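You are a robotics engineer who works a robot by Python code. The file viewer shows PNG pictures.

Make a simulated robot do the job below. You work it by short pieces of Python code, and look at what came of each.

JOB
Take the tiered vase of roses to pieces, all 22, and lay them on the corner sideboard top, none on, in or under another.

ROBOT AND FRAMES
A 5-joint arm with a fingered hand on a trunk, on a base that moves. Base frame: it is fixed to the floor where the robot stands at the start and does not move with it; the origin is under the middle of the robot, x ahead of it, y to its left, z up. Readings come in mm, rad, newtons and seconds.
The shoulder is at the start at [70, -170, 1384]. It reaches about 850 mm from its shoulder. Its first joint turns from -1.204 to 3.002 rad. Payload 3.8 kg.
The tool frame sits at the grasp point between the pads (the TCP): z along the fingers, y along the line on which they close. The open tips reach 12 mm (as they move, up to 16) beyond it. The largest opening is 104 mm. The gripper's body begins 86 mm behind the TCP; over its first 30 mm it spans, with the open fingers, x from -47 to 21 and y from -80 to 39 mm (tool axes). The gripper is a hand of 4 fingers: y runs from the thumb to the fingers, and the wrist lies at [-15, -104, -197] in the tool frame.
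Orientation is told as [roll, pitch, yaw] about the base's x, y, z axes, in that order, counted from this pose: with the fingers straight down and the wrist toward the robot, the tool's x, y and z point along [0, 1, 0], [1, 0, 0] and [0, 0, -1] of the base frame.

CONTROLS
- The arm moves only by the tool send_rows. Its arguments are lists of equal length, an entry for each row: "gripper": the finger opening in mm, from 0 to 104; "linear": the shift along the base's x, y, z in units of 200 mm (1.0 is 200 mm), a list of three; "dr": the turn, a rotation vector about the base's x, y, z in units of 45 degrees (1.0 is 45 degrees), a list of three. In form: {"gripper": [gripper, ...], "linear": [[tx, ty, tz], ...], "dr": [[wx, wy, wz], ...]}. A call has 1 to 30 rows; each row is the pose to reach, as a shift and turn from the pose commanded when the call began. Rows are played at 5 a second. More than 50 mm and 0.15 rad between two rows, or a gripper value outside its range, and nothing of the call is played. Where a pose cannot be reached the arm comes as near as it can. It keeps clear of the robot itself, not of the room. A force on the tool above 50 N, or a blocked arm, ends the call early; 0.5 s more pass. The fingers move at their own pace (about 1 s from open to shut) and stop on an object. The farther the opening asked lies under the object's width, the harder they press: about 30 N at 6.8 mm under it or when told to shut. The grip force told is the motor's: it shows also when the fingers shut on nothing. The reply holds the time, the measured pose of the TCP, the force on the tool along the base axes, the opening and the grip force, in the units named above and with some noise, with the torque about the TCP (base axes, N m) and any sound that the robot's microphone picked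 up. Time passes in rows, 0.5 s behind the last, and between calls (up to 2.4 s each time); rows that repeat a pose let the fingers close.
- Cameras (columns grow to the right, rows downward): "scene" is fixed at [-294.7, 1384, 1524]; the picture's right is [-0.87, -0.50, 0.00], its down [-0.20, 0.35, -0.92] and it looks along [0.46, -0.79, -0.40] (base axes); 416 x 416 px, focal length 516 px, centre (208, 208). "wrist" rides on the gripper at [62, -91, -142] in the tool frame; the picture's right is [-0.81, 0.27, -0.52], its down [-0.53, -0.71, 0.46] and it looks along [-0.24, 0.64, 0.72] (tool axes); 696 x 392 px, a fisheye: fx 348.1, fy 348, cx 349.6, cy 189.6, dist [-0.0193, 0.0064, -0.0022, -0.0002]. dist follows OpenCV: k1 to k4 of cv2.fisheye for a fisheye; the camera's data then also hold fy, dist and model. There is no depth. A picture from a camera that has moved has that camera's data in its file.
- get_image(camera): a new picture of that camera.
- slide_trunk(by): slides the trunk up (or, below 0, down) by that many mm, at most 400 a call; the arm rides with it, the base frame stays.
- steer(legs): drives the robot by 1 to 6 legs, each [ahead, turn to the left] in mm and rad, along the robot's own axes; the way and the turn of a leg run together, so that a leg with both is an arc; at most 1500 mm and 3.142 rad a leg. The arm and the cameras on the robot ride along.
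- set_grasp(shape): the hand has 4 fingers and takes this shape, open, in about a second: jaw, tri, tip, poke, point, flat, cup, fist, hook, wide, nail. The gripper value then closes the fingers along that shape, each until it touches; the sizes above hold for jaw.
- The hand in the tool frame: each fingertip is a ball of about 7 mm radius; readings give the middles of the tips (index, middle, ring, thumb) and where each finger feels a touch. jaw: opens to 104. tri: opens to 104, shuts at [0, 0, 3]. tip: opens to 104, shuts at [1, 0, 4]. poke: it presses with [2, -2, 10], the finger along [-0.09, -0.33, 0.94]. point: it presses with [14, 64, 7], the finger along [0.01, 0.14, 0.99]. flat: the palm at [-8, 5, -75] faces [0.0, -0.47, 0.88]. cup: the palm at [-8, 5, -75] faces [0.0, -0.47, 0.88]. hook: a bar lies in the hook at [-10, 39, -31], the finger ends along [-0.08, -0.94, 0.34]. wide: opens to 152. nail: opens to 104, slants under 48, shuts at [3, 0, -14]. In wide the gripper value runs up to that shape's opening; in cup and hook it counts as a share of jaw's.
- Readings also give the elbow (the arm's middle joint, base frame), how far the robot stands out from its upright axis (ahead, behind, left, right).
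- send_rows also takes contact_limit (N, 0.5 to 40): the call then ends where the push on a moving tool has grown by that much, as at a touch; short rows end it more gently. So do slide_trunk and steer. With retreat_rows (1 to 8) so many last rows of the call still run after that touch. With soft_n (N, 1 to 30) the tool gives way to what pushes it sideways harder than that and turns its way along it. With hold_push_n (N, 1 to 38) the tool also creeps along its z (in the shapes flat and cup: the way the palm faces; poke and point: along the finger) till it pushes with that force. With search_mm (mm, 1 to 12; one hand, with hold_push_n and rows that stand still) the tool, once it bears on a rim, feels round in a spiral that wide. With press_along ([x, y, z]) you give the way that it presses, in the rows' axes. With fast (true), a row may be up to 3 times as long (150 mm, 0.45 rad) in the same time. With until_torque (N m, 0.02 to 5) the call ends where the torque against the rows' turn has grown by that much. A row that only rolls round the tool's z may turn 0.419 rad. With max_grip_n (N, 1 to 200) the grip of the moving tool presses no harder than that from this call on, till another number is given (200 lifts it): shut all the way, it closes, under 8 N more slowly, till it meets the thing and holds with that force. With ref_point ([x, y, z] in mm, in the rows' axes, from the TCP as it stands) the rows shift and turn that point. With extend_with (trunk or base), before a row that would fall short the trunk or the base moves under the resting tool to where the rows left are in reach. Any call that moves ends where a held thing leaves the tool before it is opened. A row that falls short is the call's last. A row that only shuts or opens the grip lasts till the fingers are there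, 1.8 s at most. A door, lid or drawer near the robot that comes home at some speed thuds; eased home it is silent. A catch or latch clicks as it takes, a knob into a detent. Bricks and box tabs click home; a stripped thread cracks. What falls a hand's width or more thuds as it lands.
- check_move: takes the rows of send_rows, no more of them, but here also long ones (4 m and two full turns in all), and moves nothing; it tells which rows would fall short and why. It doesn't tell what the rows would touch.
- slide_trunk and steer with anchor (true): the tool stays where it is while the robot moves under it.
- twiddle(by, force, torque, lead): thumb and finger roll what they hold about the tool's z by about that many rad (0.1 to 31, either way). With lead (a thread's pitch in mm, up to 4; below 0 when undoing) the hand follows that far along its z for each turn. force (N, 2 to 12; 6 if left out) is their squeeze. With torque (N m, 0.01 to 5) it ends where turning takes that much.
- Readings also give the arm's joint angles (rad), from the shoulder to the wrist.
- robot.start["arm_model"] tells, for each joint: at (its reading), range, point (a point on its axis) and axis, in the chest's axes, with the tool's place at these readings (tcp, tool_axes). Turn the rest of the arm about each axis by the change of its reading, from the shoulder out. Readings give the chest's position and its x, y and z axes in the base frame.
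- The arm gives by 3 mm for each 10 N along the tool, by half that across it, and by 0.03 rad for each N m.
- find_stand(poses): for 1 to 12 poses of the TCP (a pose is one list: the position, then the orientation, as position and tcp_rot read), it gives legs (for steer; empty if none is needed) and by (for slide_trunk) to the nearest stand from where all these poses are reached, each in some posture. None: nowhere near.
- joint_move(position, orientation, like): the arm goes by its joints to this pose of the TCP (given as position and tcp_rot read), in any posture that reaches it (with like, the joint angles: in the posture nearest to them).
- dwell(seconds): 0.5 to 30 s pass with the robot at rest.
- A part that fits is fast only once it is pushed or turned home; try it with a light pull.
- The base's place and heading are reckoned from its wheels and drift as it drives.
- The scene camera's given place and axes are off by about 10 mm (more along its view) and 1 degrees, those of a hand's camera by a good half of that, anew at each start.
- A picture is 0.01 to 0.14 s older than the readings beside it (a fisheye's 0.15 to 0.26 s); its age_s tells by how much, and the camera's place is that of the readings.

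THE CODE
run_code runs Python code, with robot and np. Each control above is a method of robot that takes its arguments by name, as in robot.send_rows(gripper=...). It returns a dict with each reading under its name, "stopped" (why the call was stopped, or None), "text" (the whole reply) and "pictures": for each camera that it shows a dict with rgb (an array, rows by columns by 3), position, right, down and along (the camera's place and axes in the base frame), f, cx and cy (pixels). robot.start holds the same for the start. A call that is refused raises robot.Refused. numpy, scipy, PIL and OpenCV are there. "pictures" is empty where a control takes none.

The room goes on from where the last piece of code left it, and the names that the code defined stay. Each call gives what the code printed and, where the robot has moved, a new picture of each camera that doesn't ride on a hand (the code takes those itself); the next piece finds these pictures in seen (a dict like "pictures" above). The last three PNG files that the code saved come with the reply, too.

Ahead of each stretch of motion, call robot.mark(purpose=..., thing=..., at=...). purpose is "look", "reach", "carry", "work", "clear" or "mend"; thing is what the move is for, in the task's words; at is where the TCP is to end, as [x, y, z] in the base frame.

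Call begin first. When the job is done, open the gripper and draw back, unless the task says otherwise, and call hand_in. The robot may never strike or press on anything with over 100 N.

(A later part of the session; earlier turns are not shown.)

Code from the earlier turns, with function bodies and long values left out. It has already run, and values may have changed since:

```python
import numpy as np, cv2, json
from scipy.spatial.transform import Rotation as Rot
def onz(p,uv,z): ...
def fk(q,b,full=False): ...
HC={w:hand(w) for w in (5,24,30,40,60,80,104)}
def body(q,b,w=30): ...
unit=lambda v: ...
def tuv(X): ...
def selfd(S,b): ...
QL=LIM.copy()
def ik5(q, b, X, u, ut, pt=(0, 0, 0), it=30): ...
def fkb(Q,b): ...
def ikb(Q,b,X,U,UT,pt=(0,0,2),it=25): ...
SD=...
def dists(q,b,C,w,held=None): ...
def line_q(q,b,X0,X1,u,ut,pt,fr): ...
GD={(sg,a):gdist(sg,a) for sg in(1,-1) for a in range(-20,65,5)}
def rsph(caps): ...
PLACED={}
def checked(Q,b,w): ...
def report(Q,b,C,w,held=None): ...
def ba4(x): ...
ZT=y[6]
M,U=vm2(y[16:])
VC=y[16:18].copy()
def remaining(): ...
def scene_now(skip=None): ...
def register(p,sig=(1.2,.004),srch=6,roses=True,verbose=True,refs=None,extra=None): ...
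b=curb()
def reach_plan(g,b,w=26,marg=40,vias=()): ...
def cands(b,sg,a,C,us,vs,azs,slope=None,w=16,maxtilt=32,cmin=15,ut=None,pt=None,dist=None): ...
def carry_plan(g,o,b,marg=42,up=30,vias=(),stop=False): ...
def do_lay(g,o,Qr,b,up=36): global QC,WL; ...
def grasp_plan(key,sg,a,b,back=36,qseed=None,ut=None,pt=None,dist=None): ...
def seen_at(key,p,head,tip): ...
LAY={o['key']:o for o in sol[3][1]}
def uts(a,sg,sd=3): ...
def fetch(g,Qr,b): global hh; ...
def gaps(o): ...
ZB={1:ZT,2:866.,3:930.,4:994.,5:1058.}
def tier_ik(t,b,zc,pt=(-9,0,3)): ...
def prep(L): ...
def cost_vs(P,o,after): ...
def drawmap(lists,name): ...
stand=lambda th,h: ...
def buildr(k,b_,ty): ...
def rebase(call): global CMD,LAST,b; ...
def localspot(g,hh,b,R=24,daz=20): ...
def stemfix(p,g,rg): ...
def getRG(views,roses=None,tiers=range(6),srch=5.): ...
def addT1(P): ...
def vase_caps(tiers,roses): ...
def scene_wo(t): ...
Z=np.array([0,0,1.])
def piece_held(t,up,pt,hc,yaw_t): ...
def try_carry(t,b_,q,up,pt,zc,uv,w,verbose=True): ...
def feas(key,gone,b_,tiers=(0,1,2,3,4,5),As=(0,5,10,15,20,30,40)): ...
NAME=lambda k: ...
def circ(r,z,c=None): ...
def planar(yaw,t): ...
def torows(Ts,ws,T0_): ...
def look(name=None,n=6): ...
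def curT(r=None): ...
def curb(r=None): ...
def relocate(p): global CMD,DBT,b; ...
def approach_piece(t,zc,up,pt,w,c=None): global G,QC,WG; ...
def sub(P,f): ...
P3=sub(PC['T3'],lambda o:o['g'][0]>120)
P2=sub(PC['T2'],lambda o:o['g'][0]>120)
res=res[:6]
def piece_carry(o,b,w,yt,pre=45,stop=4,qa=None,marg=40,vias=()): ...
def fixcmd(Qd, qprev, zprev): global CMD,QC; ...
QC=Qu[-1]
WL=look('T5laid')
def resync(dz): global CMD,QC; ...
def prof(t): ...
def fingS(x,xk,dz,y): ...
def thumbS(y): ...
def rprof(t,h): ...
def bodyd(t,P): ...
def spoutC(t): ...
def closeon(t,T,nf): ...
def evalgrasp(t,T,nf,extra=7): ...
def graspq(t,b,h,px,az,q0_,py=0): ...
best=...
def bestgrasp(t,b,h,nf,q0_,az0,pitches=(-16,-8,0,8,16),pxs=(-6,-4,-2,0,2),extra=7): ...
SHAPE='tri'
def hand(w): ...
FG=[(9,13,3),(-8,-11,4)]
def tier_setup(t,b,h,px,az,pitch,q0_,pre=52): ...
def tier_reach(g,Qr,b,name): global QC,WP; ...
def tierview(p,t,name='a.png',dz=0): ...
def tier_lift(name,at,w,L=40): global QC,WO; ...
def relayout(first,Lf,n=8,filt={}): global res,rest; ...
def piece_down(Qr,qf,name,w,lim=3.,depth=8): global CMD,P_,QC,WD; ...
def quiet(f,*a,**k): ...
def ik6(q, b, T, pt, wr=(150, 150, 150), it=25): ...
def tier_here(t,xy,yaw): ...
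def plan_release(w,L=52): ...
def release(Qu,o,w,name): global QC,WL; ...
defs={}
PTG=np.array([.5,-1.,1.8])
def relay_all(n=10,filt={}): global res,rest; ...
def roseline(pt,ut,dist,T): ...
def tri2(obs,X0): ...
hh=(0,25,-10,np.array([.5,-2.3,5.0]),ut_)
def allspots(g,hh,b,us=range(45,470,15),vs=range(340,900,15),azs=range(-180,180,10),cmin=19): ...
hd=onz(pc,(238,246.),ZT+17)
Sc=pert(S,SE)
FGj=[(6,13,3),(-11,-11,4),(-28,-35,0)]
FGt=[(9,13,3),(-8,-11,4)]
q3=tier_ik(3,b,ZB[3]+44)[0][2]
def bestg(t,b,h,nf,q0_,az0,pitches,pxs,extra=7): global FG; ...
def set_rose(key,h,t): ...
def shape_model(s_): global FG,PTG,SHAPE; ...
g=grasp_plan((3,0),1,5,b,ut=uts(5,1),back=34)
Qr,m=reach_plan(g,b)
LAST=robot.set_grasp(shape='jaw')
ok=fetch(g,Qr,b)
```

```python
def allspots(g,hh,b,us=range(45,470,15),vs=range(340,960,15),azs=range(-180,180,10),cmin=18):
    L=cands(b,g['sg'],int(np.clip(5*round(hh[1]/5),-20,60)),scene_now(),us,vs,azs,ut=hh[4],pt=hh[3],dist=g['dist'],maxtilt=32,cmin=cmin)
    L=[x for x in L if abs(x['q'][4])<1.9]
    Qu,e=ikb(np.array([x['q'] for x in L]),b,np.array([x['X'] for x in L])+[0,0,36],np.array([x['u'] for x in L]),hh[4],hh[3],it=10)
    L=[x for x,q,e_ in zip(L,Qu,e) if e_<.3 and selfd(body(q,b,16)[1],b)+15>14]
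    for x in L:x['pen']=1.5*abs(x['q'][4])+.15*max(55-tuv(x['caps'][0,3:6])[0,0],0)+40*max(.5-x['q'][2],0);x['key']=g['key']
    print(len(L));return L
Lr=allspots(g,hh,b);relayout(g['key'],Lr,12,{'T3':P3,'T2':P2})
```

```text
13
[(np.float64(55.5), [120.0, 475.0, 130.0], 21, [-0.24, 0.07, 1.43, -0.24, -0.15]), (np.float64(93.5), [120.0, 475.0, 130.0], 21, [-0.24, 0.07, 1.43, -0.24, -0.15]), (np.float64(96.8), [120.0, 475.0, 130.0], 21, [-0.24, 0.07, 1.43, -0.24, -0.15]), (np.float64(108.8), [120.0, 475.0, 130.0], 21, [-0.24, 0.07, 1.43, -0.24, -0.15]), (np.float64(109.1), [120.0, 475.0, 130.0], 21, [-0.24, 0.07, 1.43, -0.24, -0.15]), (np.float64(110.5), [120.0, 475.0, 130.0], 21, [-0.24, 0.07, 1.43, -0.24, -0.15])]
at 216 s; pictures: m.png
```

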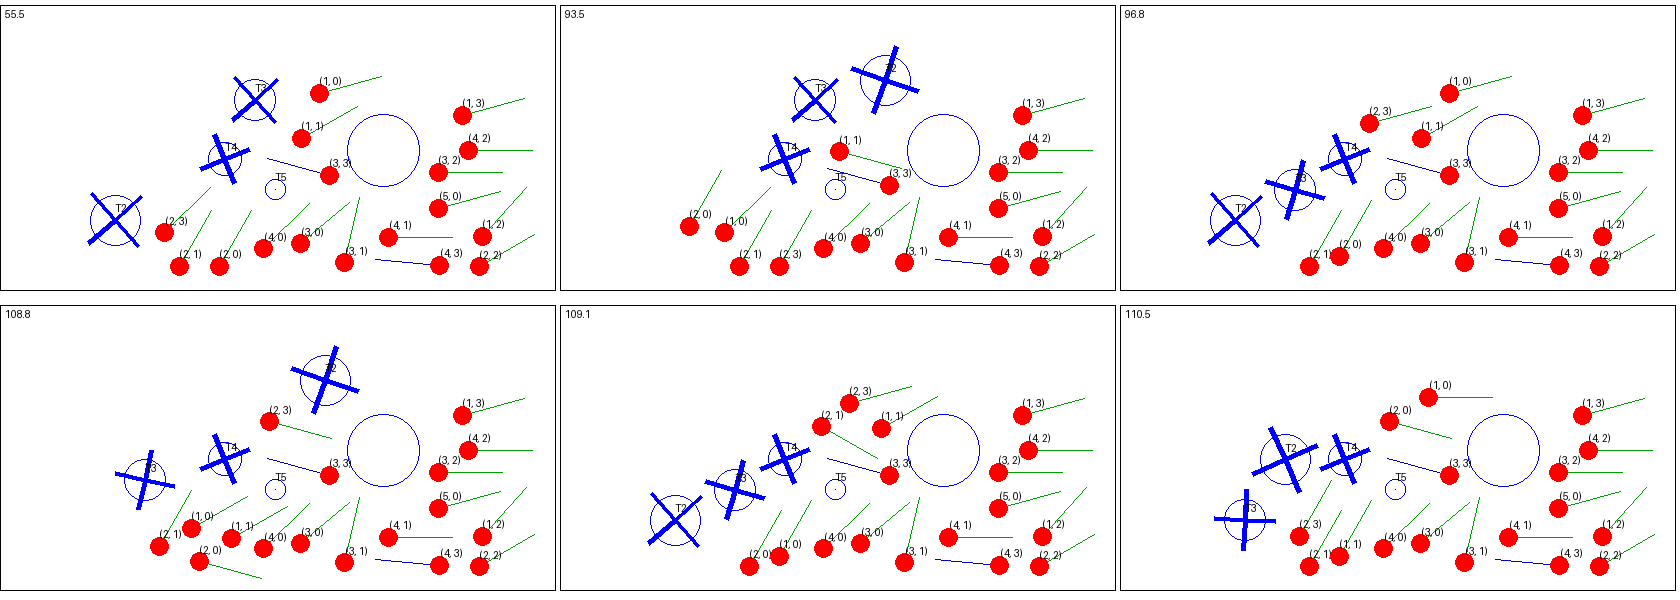

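```python
L0=cands(b,1,15,scene_now(),range(45,470,15),range(340,960,15),range(-180,180,10),ut=hh[4],pt=hh[3],dist=g['dist'],maxtilt=34,cmin=12)
print(len(L0));drawmap([('c',L0)],'m.png')
L1=cands(b,1,15,scene_now(),range(60,140,6),range(440,520,6),range(120,185,5),ut=hh[4],pt=hh[3],dist=g['dist'],maxtilt=36,cmin=14)
for x in L1:x['key']=g['key']
rows=[(min(gaps(x)+[x['c']]),x) for x in L1];rows.sort(key=lambda r:-r[0])
for c_,x in rows[:12]:print(round(c_),x['g'],gaps(x),round(x['c']),round(x['tilt']),round(x['drop']),tuv(x['caps'][0,3:6]).round())
```

```text
172
17 [ 78. 476. 145.] [21, 19] 17 -28 9 [[ 42. 501.]]
16 [120. 482. 130.] [17, 18] 16 14 4 [[ 92. 515.]]
16 [ 84. 476. 140.] [16, 20] 18 -27 9 [[ 51. 504.]]
16 [ 78. 488. 135.] [20, 18] 16 -13 6 [[ 47. 519.]]
16 [ 84. 482. 140.] [22, 18] 16 -25 8 [[ 51. 510.]]
16 [ 90. 482. 135.] [16, 18] 16 -21 8 [[ 59. 513.]]
16 [ 78. 482. 140.] [20, 18] 16 -24 8 [[ 45. 510.]]
16 [ 84. 488. 135.] [21, 18] 16 -16 6 [[ 53. 519.]]
15 [ 90. 476. 140.] [17, 17] 15 -28 9 [[ 57. 504.]]
15 [ 84. 476. 145.] [22, 17] 15 -29 9 [[ 48. 501.]]
15 [ 78. 476. 140.] [15, 20] 18 -26 8 [[ 45. 504.]]
15 [ 84. 482. 135.] [15, 22] 20 -19 7 [[ 53. 513.]]
at 216 s; pictures: m.png
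```

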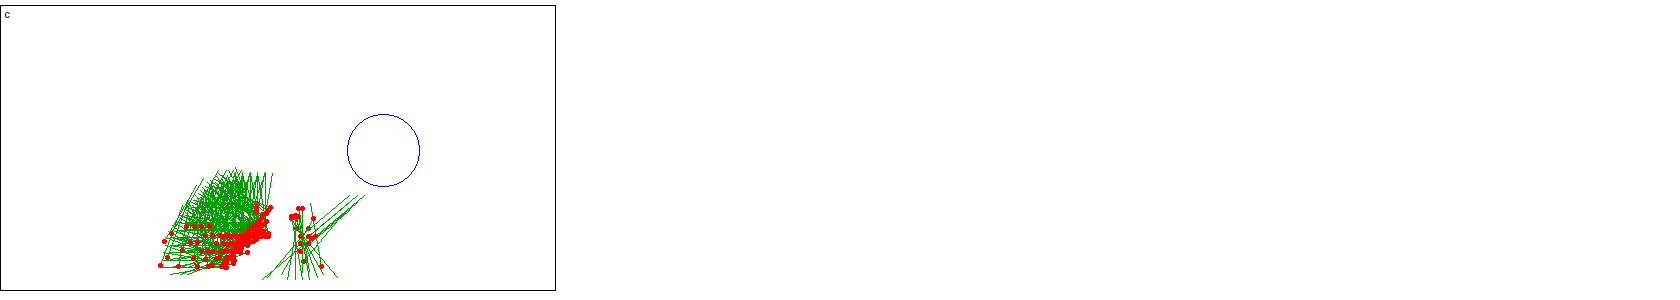

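```python
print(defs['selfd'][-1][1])
L2=cands(b,1,15,scene_now(),range(70,200,10),range(600,800,10),range(110,200,10),ut=hh[4],pt=hh[3],dist=g['dist'],maxtilt=34,cmin=12)
for x in L2:
    x['key']=g['key'];qu,e=ik5(x['q'],b,x['X']+[0,0,36],x['u'],x['ut'],x['pt']);x['su']=selfd(body(qu,b,16)[1],b)+15;x['s0']=selfd(body(x['q'],b,16)[1],b)+15;x['qu']=qu
rows=[(min(gaps(x)+[x['su']+12,x['s0']+12]),x) for x in L2];rows.sort(key=lambda r:-r[0])
for c_,x in rows[:14]:print(round(c_),x['g'],gaps(x),round(x['c']),'self',round(x['s0']),round(x['su']),'tilt',round(x['tilt']),round(x['drop']),x['q'].round(2),checked([x['qu'],x['q']],b,0))
```

```text
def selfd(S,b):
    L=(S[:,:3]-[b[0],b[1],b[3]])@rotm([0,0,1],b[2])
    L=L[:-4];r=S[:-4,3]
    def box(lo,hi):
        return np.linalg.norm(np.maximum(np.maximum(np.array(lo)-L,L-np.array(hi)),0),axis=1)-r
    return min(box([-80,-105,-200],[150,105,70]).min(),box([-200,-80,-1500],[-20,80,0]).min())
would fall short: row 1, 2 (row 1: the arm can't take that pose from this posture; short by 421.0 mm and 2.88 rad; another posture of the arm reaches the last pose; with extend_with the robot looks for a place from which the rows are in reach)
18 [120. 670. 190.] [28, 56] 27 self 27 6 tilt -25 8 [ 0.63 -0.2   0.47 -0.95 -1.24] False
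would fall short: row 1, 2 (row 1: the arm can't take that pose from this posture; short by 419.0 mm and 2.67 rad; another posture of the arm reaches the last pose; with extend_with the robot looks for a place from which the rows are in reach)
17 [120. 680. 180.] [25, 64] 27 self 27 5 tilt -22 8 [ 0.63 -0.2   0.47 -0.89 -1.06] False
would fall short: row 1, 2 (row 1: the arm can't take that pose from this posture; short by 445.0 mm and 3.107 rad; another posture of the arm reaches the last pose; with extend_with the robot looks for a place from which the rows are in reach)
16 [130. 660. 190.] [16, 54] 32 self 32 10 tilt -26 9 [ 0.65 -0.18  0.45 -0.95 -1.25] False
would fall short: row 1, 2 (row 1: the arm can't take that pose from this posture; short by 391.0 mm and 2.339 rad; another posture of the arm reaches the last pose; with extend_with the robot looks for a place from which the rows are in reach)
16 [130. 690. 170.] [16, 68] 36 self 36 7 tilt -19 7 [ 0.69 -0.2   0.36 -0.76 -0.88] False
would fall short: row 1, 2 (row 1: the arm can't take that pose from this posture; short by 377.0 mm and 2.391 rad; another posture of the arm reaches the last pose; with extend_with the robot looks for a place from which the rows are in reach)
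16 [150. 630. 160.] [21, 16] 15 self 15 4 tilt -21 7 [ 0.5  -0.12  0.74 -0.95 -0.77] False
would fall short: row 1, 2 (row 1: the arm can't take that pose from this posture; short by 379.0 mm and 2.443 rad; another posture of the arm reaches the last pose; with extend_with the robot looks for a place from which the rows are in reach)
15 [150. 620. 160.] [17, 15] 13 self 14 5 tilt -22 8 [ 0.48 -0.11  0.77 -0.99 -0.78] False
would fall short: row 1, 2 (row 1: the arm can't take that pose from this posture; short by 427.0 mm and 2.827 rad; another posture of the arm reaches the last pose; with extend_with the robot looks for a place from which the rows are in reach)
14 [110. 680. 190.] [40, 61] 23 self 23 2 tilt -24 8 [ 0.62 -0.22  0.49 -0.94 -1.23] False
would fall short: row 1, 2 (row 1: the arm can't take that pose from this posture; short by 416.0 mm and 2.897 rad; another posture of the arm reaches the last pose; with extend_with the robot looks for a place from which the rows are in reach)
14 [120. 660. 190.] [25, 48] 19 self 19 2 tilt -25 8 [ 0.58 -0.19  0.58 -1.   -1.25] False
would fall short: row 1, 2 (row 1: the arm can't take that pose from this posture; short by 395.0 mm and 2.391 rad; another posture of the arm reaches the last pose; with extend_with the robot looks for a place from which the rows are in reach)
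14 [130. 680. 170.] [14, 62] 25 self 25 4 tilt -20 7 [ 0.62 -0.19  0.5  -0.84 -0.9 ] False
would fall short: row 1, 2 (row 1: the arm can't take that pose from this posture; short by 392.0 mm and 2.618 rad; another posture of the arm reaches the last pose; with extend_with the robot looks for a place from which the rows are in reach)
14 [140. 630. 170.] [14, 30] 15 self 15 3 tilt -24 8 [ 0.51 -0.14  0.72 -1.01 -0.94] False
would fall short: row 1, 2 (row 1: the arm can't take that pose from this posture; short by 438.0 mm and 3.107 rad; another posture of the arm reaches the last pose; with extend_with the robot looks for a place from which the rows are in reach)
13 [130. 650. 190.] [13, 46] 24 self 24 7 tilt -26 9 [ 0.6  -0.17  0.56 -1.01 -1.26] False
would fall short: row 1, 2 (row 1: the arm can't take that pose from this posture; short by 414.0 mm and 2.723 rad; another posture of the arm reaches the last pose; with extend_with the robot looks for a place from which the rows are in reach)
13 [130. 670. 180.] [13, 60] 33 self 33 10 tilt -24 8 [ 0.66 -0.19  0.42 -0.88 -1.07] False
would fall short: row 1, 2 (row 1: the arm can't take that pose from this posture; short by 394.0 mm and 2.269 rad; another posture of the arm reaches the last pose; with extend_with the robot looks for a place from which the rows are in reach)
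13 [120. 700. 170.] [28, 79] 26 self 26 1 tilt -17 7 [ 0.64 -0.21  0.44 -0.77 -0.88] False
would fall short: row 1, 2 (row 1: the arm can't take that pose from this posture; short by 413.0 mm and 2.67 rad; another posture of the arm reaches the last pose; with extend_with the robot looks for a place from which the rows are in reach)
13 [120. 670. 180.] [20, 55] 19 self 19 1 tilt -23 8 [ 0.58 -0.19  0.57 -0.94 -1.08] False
at 216 s; pictures: scene
```

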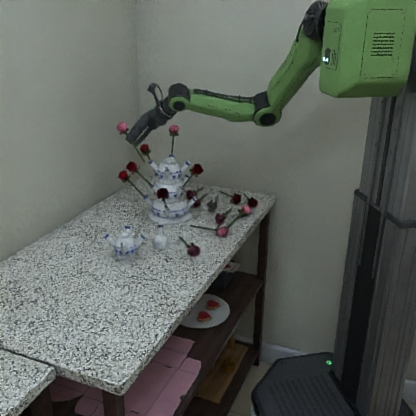

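```python
L1=cands(b,1,15,scene_now(),range(80,93,3),range(480,493,3),range(133,143,2),ut=hh[4],pt=hh[3],dist=g['dist'],maxtilt=26,cmin=14)
for x in L1:x['key']=g['key']
rows=[(min(gaps(x)[0]-2,gaps(x)[1],x['c']+2)-.08*abs(x['tilt'])+.05*x['g'][0],x) for x in L1];rows.sort(key=lambda r:-r[0]);o=rows[0][1];print(o['g'],gaps(o),o['c'],o['tilt'],o['drop'])
LAY[g['key']]=o
Qr,m=carry_plan(g,o,b);print(np.c_[tuv(fkb(Qr,b)[1]),fkb(Qr,b)[1][:,2]-ZT].round().astype(int).tolist())
if m[0]>12 and m[2]>15 and m[3]>12 and checked(Qr,b,0):
    robot.mark(purpose='carry',thing=NAME(g['key']),at=o['X'].round().tolist());print(do_lay(g,o,Qr,b))
```

```text
[ 80. 492. 133.] [22, 21] 18.90092441281697 -2.2980259882769936 3.8116703639306024
n 18 obj [18, 40, 41, 43, 44, 45, 45, 44, 43, 42, 42, 43, 40, 42, 42, 43, 49, 36] min obj/table/wall/self [ 18.  33. 139.  25.]
[[389, 393, 277], [360, 422, 290], [327, 449, 295], [300, 467, 292], [281, 478, 285], [266, 486, 278], [254, 492, 272], [242, 496, 265], [232, 499, 258], [221, 503, 250], [210, 506, 241], [196, 509, 229], [177, 513, 210], [148, 513, 179], [122, 509, 145], [103, 504, 109], [90, 499, 78], [79, 494, 47], [79, 494, 30], [79, 494, 21], [79, 494, 17]]
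pos [406.3, 157.3, 817.4] err [-1.1  0.2 -1. ] [ 0.002  0.001 -0.001] F [-0.4, -0.6, 0.3] w 1.1 8.1 chest 1443.1 t 220.3
['touch: [[6.0, 3.0, 0.5], [-9.6, 2.1, 4.2], [-24.2, 0.1, 6.9], [-0.9, -3.4, 2.4]]', "joints allow a turn about the tool's z of: [0.0, 0.0]"]
pos [406.2, 156.6, 854.9] err [-1.2 -0.5  0.5] [-0.001  0.003 -0.   ] F [-0.1, 0.1, 0.7] w 26.0 0.0 chest 1443.1 t 222.4
["joints allow a turn about the tool's z of: [0.0, 0.0]"]
True
at 222 s; pictures: scene, l.png
```

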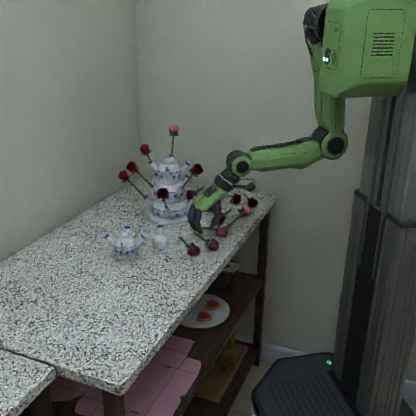

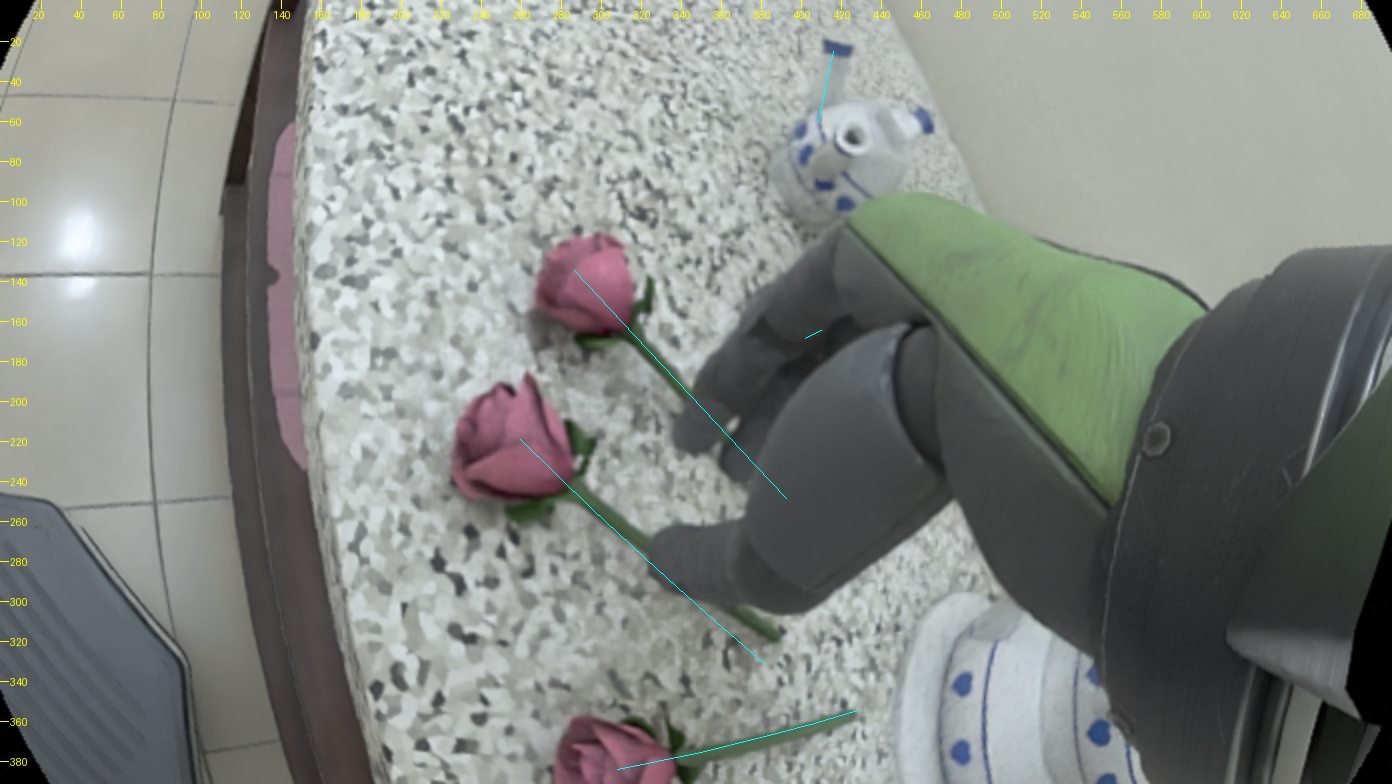

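```python
WL['d']=np.zeros(6);register(WL);seen_at((3,0),WL,(257,221),(389,317))
for th in(55,60,68,75):
    for hz in(1445,1487):
        bb=stand(np.radians(th),hz) if stand(1.,1445)[2]==1. else stand(th,hz)
        print(th,hz,'T3',[(x[0],x[1],x[2].round(2).tolist(),x[3],dists(x[2],bb,scene_wo(3),90)[1].round().tolist()) for x in tier_ik(3,bb,ZB[3]+38,(0,0,3))])
        print('     33',[(x[:4],x[4].round(2).tolist()) for x in best((3,3),bb,As=(0,10,20),C=scene_now((3,3)))[:3]])
```

```text
reg d [ 0.2  0.2 -1.4] [ 0.001 -0.002  0.001] table 337 0.13 {}
(3, 0) len 131 head [[ 47. 523.]] [[ 50. 524.]] tip [[148. 439.]] [[138. 430.]]
55 1445 T3 [(71, -36, [-0.54, 0.98, 1.79, -0.57, 0.33], 210, [25.0, 155.0, 31.0, 210.0]), (-19, -13, [-0.02, 0.68, 1.64, -1.63, 1.23], 163, [10.0, 158.0, 149.0, 163.0]), (-19, 29, [-0.56, 0.99, 1.79, -0.82, 2.19], 211, [-5.0, 148.0, 29.0, 211.0])]
     33 [((20, 1, 0, 16), [-0.3, 0.87, 1.79, -1.66, -2.58]), ((9, -1, 10, 5), [0.44, 0.72, 0.99, -1.85, 0.26])]
55 1487 T3 [(71, -36, [-0.45, 0.82, 1.65, -0.49, 0.15], 187, [25.0, 155.0, 52.0, 187.0]), (-109, 11, [0.35, 0.51, 1.05, -1.93, 2.62], 132, [26.0, 156.0, 196.0, 132.0]), (-19, -6, [-0.08, 0.65, 1.57, -1.42, 1.34], 159, [7.0, 158.0, 140.0, 159.0]), (-19, 25, [-0.44, 0.83, 1.66, -0.81, 1.97], 188, [-7.0, 150.0, 54.0, 188.0])]
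     33 [((26, -1, 10, 9), [-0.3, 0.9, 1.69, -1.24, 0.66]), ((15, 1, 10, 7), [-0.48, 0.92, 1.75, -1.26, -2.54]), ((14, -1, 10, 8), [0.35, 0.69, 1.02, -1.7, 0.3])]
60 1445 T3 [(71, -14, [-0.88, 1.4, 1.64, -0.15, 1.1], 245, [26.0, 157.0, 67.0, 245.0]), (-19, -22, [-0.02, 0.72, 1.56, -1.73, 1.19], 170, [13.0, 157.0, 173.0, 170.0]), (-19, 25, [-0.73, 1.14, 1.81, -0.85, 2.42], 227, [-7.0, 150.0, 45.0, 227.0])]
     33 [((12, -1, 0, 8), [0.27, 0.79, 1.1, -1.85, 0.24])]
60 1487 T3 [(71, -30, [-0.61, 0.99, 1.64, -0.4, 0.48], 211, [25.0, 156.0, 51.0, 211.0]), (-109, 21, [0.19, 0.57, 1.19, -1.92, 2.81], 143, [24.0, 151.0, 223.0, 143.0]), (-19, -17, [-0.07, 0.69, 1.5, -1.55, 1.29], 165, [12.0, 157.0, 167.0, 165.0]), (-19, 23, [-0.57, 0.93, 1.67, -0.83, 2.15], 203, [-9.0, 151.0, 57.0, 203.0])]
     33 [((28, 1, 0, 11), [-0.42, 0.88, 1.69, -1.51, -2.42]), ((28, 1, 10, 4), [-0.7, 1.06, 1.76, -1.18, -2.27])]
68 1445 T3 [(71, 12, [-0.96, 1.38, 1.2, 0.57, 1.46], 243, [11.0, 156.0, 120.0, 243.0])]
     33 []
68 1487 T3 [(71, -5, [-0.91, 1.26, 1.38, 0.14, 1.16], 237, [27.0, 158.0, 101.0, 237.0]), (-19, -32, [-0.06, 0.73, 1.33, -1.69, 1.21], 172, [16.0, 156.0, 214.0, 172.0]), (-19, 19, [-0.82, 1.09, 1.68, -0.83, 2.48], 223, [-11.0, 153.0, 86.0, 223.0])]
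     33 []
75 1445 T3 [(71, 20, [-0.96, 1.26, 0.96, 0.85, 1.52], 237, [-4.0, 152.0, 151.0, 237.0])]
     33 []
75 1487 T3 [(71, 8, [-0.94, 1.2, 1.09, 0.56, 1.34], 232, [19.0, 156.0, 141.0, 232.0]), (-19, 16, [-1.05, 1.22, 1.68, -0.82, 2.78], 234, [-9.0, 154.0, 136.0, 234.0])]
     33 []
at 222 s; pictures: none, as the robot has not moved
```

```python
shape_model('tri')
for az_ in(-25,-19,-13):
  for pi_ in(-8,0,8):
    q,e=graspq(3,b,38,0,(az_,pi_),q3);r=evalgrasp(3,fk(q,b),2);C_=np.vstack([vase_caps([0,1,2],[k for k in remaining() if k[0]<3])])
    print(az_,pi_,round(e,1),'tilt',np.degrees(np.arcsin(fk(q,b)[2,0])).round(),dists(q,b,C_,90)[1].round(),r['dc'],r['do'],round(r['w']))
shape_model('jaw')
gq=dict(sg=-1,dist=39.,key=(3,3));LL=[]
for a_,bb,nm in((5,b,'43 a5'),(20,b,'43 a20'),(20,stand(1.187,1444),'68 a20')):
    try:L=allspots(gq,(0,a_,0,PTG,uts(a_,-1)),bb,cmin=16)
    except Exception as ex:L=[];print(ex)
    L=[x for x in L if min(gaps(x))>16];LL.append((nm,L))
drawmap(LL+[('now',list(PLACED.values()))],'m.png')
```

```text
-25 -8 0.0 tilt -1.0 [ 21. 151. 161. 124.] [14.7  7.8 13.8] 11.8 95
-25 0 0.3 tilt 27.0 [ 26. 154.  77. 146.] [14.8 -3.9 12.2] -2.6 94
-25 8 51.1 tilt 14.0 [ 16. 171.  98. 135.] [14.9  6.2 18.1] 6.3 128
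-19 -8 0.0 tilt -3.0 [ 22. 151. 162. 123.] [10.9 11.6 17.8] 15.8 95
-19 0 0.0 tilt 11.0 [ 26. 156. 113. 135.] [ 9.9 10.9 16.6] 13.3 92
-19 8 33.4 tilt 15.0 [ 21. 167.  84. 142.] [12.8  9.2 12. ] 10.7 128
-13 -8 0.0 tilt -6.0 [ 21. 151. 163. 123.] [ 6.6 15.5 14.1] 9.2 95
-13 0 0.0 tilt 5.0 [ 26. 157. 123. 133.] [ 5.5 15.2 13.5] 10.4 92
-13 8 9.1 tilt 38.0 [ 26. 159.  29. 166.] [10.3 -0.9 -6.5] -3.7 106
16
2
operands could not be broadcast together with shapes (0,) (3,)
at 222 s; pictures: m.png
```

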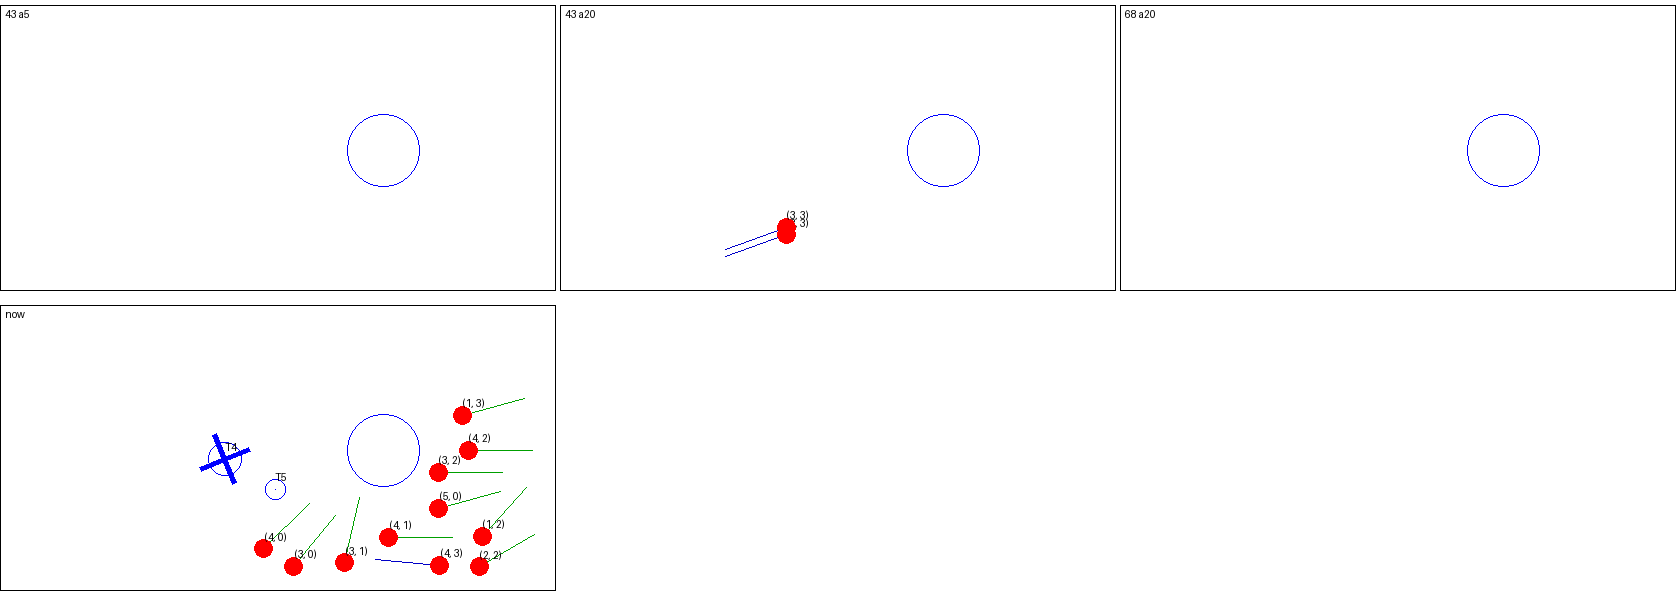

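```python
print(defs['stand'][-1][1])
LL=[]
def spots_for(key,sg,a_,bb,dist,cmin=14,gmin=16,smin=12,C=None,maxtilt=34):
    L=cands(bb,sg,a_,scene_now(key) if C is None else C,range(45,500,15),range(340,1060,15),range(-180,180,10),ut=uts(a_,sg),pt=PTG,dist=dist,maxtilt=maxtilt,cmin=cmin)
    L=[x for x in L if abs(x['q'][4])<2.2];n0=len(L)
    if not L:return L
    Qu,e=ikb(np.array([x['q'] for x in L]),bb,np.array([x['X'] for x in L])+[0,0,36],np.array([x['u'] for x in L]),uts(a_,sg),PTG,it=10)
    L=[x for x,q,e_ in zip(L,Qu,e) if e_<.3 and selfd(body(q,bb,16)[1],bb)+15>smin];n1=len(L)
    if not L:return L
    P=prep(L);d=np.min([cost_vs(P,x,True)[1] for x in PLACED.values()],0);L=[x for x,d_ in zip(L,d) if d_>gmin]
    for x in L:x['pen']=1.5*abs(x['q'][4])+.15*max(55-tuv(x['caps'][0,3:6])[0,0],0)+40*max(.5-x['q'][2],0);x['key']=key;x['b']=bb
    print(key,a_,n0,n1,len(L));return L
for a_,bb,nm in((5,b,'43 a5'),(20,b,'43 a20'),(30,b,'43 a30'),(5,stand(68,1444),'68 a5'),(20,stand(68,1444),'68 a20'),(20,stand(68,1487),'68 1487 a20')):
    LL.append((nm,spots_for((3,3),-1,a_,bb,39.)))
drawmap(LL,'m.png')
```

```text
Traceback (most recent call last):
  File "code149", line 1, in <module>
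    print(defs['stand'][-1][1])
          ~~~~^^^^^^^^^
KeyError: 'stand'
at 222 s; pictures: none, as the robot has not moved
```

```python
print(stand(68,1444))
LL=[]
def spots_for(key,sg,a_,bb,dist,cmin=14,gmin=16,smin=12,C=None,maxtilt=34):
    L=cands(bb,sg,a_,scene_now(key) if C is None else C,range(45,500,15),range(340,1060,15),range(-180,180,10),ut=uts(a_,sg),pt=PTG,dist=dist,maxtilt=maxtilt,cmin=cmin)
    L=[x for x in L if abs(x['q'][4])<2.2];n0=len(L)
    if not L:return L
    Qu,e=ikb(np.array([x['q'] for x in L]),bb,np.array([x['X'] for x in L])+[0,0,36],np.array([x['u'] for x in L]),uts(a_,sg),PTG,it=10)
    L=[x for x,q,e_ in zip(L,Qu,e) if e_<.3 and selfd(body(q,bb,16)[1],bb)+15>smin];n1=len(L)
    if not L:return L
    P=prep(L);d=np.min([cost_vs(P,x,True)[1] for x in PLACED.values()],0);L=[x for x,d_ in zip(L,d) if d_>gmin]
    for x in L:x['pen']=1.5*abs(x['q'][4])+.15*max(55-tuv(x['caps'][0,3:6])[0,0],0)+40*max(.5-x['q'][2],0);x['key']=key;x['b']=bb
    print(key,a_,n0,n1,len(L));return L
for a_,bb,nm in((5,b,'43 a5'),(20,b,'43 a20'),(30,b,'43 a30'),(5,stand(68,1444),'68 a5'),(20,stand(68,1444),'68 a20'),(20,stand(68,1487),'68 1487 a20')):
    LL.append((nm,spots_for((3,3),-1,a_,bb,39.)))
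drawmap(LL,'m.png')
```

```text
[  -0.5     -0.2      1.187 1444.   ]
(3, 3) 5 84 28 0
(3, 3) 20 8 4 4
(3, 3) 30 11 1 1
(3, 3) 5 663 662 489
(3, 3) 20 770 770 606
(3, 3) 20 477 477 346
at 222 s; pictures: m.png
```

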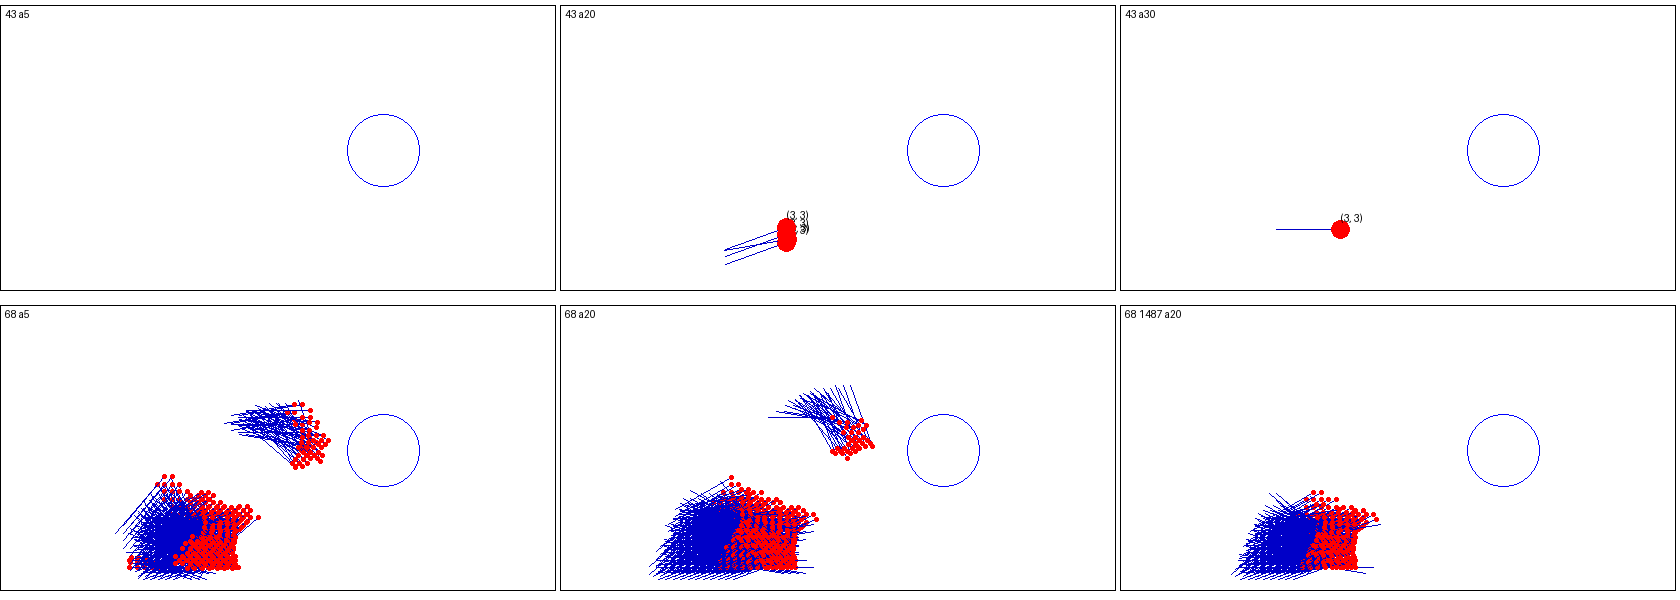

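```python
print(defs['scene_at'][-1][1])
def placedC(): return [o['caps'] for o in PLACED.values()]
def sc(tiers,roses): return np.vstack([vase_caps(tiers,roses)]+placedC())
R2=[(2,1),(2,0),(2,3)];R1=[(1,1),(1,0)]
def tieropts(t,bb,C_,h=38,w=90):
    out=[]
    ph=np.degrees(np.arctan2(*(M[t,0][:2]-VC)[::-1]))+45
    for k in range(4):
      for pi_ in(-8,0,8):
        az=np.radians(ph+90*k);e=np.array([np.cos(az),np.sin(az),0])*np.cos(np.radians(pi_))+Z*np.sin(np.radians(pi_))
        Q,er=ikb(SD,bb,np.r_[VC,ZB[t]+h],e,np.array([0,1.,0]),(0,0,3))
        for q in Q[er<.3]:
            T=fk(q,bb)
            if T[2,2]<-.9 and not any(np.abs(q-x[-1]).max()<.05 for x in out):
                up=T[:3,:3].T@Z;qp,e2=ik5(q,bb,np.r_[VC,ZB[t]+h+55],Z,up,(0,0,3))
                if e2>.3:continue
                yw=np.degrees(Rot.from_matrix(fk(qp,bb)[:3,:3]@T[:3,:3].T).magnitude())
                out.append((round((np.degrees(az)+180)%360-180),pi_,round(np.degrees(np.arcsin(T[2,0]))),round(dists(q,bb,C_,w)[1].min()),round(yw),q))
    out=[x for x in out if x[3]>10];out.sort(key=lambda x:abs(x[2])+.5*abs(x[1])+x[4]-.7*min(x[3],22));return out
for th in(52,56,60,64,68):
    for hz in(1444,1485):
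        bb=stand(th,hz);shape_model('tri');t3=tieropts(3,bb,sc([0,1,2],R2+R1));t2=tieropts(2,bb,sc([0,1],R1),h=46,w=104);shape_model('jaw')
        rs=[]
        for key,C_ in[((3,3),scene_now((3,3)))]+[(k,sc([0,1,2],[x for x in R2[i+1:]+R1])) for i,k in enumerate(R2)]+[(k,sc([0,1],R1[i+1:])) for i,k in enumerate(R1)]:
            r=best(key,bb,As=(0,10,20),C=C_);rs.append('%d%d:%s'%(*key,r[0][:4] if r else '-'))
        print(th,hz,'T3',[x[:5] for x in t3[:2]],'T2',[x[:5] for x in t2[:2]],'\n      ',*rs)
```

```text
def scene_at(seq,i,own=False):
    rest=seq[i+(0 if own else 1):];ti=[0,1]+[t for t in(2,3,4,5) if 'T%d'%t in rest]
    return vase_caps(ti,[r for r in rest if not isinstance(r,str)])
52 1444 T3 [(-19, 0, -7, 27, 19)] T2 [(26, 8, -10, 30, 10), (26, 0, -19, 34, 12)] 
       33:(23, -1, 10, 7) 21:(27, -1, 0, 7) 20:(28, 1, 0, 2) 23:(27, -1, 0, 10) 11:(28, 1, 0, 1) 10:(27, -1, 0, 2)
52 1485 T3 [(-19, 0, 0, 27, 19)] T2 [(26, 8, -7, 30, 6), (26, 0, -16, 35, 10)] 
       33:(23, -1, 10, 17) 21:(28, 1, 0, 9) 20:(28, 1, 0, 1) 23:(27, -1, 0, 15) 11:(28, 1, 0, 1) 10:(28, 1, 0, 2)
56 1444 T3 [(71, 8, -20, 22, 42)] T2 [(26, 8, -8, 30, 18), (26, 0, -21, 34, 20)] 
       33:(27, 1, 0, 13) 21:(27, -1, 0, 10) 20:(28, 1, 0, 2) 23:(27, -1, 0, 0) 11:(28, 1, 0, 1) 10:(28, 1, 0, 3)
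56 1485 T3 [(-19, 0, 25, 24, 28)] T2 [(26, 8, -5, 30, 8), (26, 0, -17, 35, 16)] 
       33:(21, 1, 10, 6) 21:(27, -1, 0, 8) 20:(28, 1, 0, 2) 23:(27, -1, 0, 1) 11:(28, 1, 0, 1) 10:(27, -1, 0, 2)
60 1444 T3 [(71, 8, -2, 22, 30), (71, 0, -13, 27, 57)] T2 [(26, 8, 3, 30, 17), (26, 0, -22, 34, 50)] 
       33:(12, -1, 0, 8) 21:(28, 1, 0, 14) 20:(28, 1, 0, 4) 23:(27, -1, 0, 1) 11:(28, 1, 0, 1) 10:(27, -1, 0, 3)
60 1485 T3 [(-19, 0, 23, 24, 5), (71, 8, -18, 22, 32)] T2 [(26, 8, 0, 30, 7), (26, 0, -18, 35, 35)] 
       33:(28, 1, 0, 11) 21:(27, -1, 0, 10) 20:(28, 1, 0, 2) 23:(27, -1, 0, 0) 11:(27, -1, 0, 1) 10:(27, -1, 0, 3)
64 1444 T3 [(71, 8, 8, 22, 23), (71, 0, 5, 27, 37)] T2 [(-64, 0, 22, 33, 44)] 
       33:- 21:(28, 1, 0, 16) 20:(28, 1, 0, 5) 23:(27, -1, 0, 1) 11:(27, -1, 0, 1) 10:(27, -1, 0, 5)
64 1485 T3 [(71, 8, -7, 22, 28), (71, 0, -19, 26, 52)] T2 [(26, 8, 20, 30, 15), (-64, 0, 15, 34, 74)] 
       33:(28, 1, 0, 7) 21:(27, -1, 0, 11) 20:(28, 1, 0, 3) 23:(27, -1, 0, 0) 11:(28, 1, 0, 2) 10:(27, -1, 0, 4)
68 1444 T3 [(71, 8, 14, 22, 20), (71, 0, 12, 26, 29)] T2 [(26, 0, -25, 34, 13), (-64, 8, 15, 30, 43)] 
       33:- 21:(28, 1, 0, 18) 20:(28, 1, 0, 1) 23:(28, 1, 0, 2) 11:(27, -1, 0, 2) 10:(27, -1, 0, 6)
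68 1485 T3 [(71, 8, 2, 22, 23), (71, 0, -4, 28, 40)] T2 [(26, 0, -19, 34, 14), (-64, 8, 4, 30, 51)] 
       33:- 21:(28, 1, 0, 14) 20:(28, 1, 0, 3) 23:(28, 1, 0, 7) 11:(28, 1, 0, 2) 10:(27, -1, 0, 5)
at 222 s; pictures: none, as the robot has not moved
```

```python
shape_model('jaw')
Ls=spots_for((3,3),-1,20,b,39.,cmin=12,smin=10);print([(x['g'].tolist(),round(x['c']),round(x['tilt']),round(x['drop']),x['q'].round(2).tolist()) for x in Ls[:8]])
LAY[(3,3)]=max(Ls,key=lambda x:x['c'])
for a_ in(15,20):
    try:
        g=grasp_plan((3,3),-1,a_,b,ut=uts(a_,-1),qseed=np.array([0.33,0.58,1.45,-1.66,0.22]),back=32)
    except Exception as ex:print(a_,ex)
Qr,m=reach_plan(g,b);print(QL)
print(np.c_[tuv(fkb(Qr,b)[1]),fkb(Qr,b)[1][:,2]-ZT].round().astype(int).tolist(),checked(Qr,b,26))
print(line_q(g['q'],b,g['X'],g['X']+44*g['u'],g['u'],g['ut'],g['pt0'],[0,.5,1]).round(2))
```

```text
(3, 3) 20 10 6 6
[([75.0, 715.0, -70.0], 25, -31, 11, [0.62, -0.2, 0.46, -0.91, 0.52]), ([90.0, 715.0, -80.0], 32, -33, 11, [0.67, -0.19, 0.38, -0.87, 0.7]), ([90.0, 715.0, -70.0], 31, -29, 11, [0.65, -0.19, 0.42, -0.85, 0.51]), ([105.0, 700.0, -80.0], 13, -31, 11, [0.6, -0.16, 0.52, -0.92, 0.67]), ([105.0, 715.0, -70.0], 31, -27, 10, [0.68, -0.18, 0.35, -0.78, 0.5]), ([120.0, 700.0, -70.0], 12, -23, 9, [0.58, -0.16, 0.55, -0.83, 0.46])]
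(3, 3) grasp (5, -1, 15, 4) e 0.00 0.01 [-0.161  0.751  0.901  1.133 -0.098] clear [ 23. 129.  40. 176.] pre [-0.199  0.75   0.862  1.29  -0.135] 23 0 z [ 0.82  0.52 -0.25]
(3, 3) grasp (25, -1, 20, 11) e 0.00 0.00 [ 0.341  0.574  1.439 -1.67   0.17 ] clear [ 23. 203. 156. 144.] pre [ 0.302  0.569  1.576 -1.625  0.144] 23 0 z [-0.2  -0.54 -0.81]
n 14 obj [36, 51, 40, 39, 43, 40, 42, 40, 40, 42, 40, 32, 24, 23] min obj/table/wall/self [ 23.  56. 152.  26.]
[[-1.112  2.927]
 [-0.361  2.526]
 [ 0.25   2.473]
 [-1.967  1.967]
 [-2.962  2.962]]
[[85, 497, 68], [96, 501, 101], [110, 502, 136], [130, 500, 171], [155, 491, 199], [182, 477, 220], [210, 454, 238], [236, 425, 250], [259, 392, 255], [280, 358, 253], [298, 322, 249], [309, 299, 244], [314, 288, 242], [315, 286, 241]] True
[[ 0.34  0.57  1.44 -1.67  0.17]
 [ 0.43  0.59  1.34 -1.75  0.15]
 [ 0.5   0.61  1.26 -1.81  0.13]]
at 222 s; pictures: scene
```

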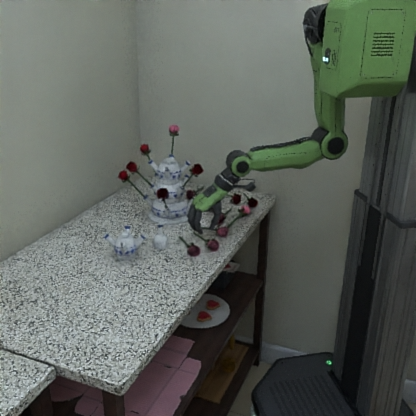

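```python
ok=fetch(g,Qr,b);print(ok,LAST['fingertips'])
```

```text
pos [668.6, -20.4, 1042.7] err [ 0.1 -1.1 -0.3] [-0.004 -0.    -0.002] F [0.6, 0.2, 0.4] w 28.0 0.1 chest 1443.1 t 225.6
["joints allow a turn about the tool's z of: [0.0, 0.0]"]
reg d [-1.9  2.2  1. ] [ 0.002 -0.002  0.002] table 241 0.16 {'33': (5, -0.6, 1.3), '21': (9, 2.7, 3.6), '20': (11, 2.3, 3.8), '23': (14, 1.2, 2.6), '11': (14, 0.5, -1.1), '10': (14, -0.6, -0.4)}
true-cmd (array([-1.5,  2.2,  1.6]), array([-0.002, -0.001, -0.001]))
n 5 obj [31, 26, 24, 24, 24] min obj/table/wall/self [ 24. 201. 155. 143.]
pos [665.4, -48.2, 1021.7] err [-1.2 -0.9 -0.4] [-0.001 -0.006 -0.002] F [-0.2, -0.4, -0.1] w 22.9 0.0 chest 1443.1 t 227.0
["joints allow a turn about the tool's z of: [0.0, 0.0]"]
reg d [0.3 2.9 0.8] [0.002 0.001 0.001] table 196 0.17 {'21': (5, 3.1, 3.5), '20': (4, 2.9, 3.3), '23': (14, 1.4, 2.5), '11': (7, 0.5, 0.7), '10': (13, -0.6, -0.2)}
true-cmd (array([-0.4,  2.7,  0.7]), array([-0.001, -0.005, -0.001])) grasp point off (tool) [-0.4 -1.  -0.4] touch None
pos [665.0, -47.7, 1022.2] err [-0.9 -0.5 -0.3] [-0.003 -0.    -0.004] F [0.6, -0.3, -0.5] w 1.8 7.8 chest 1443.1 t 228.6
['touch: [[6.3, 1.7, 4.2], [-9.2, 2.6, 0.0], [-26.0, 0.1, -5.3], [0.0, -4.6, 2.7]]', "joints allow a turn about the tool's z of: [0.0, 0.0]"]
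pos [676.8, -72.0, 1052.4] err [-1.4  0.5 -1.3] [-0.003 -0.001 -0.003] F [0.3, 0.8, 0.2] w 1.1 7.9 chest 1443.1 t 231.4
['touch: [[6.8, 1.9, 4.1], [-8.9, 0.7, -1.0], [-26.5, 1.6, -8.0], [0.2, -3.3, 3.0]]', "joints allow a turn about the tool's z of: [0.0, 0.0]"]
in hand: score 7.24 a 23 side 2 [-2.5 -1.3 -3.2]
True [[6.1, 6.8, 3.6], [-11.1, 5.9, 3.3], [-28.2, 1.7, 0.0], [0.5, -9.0, 2.9]]
at 231 s; pictures: scene, a.png, c.png, b.png
```

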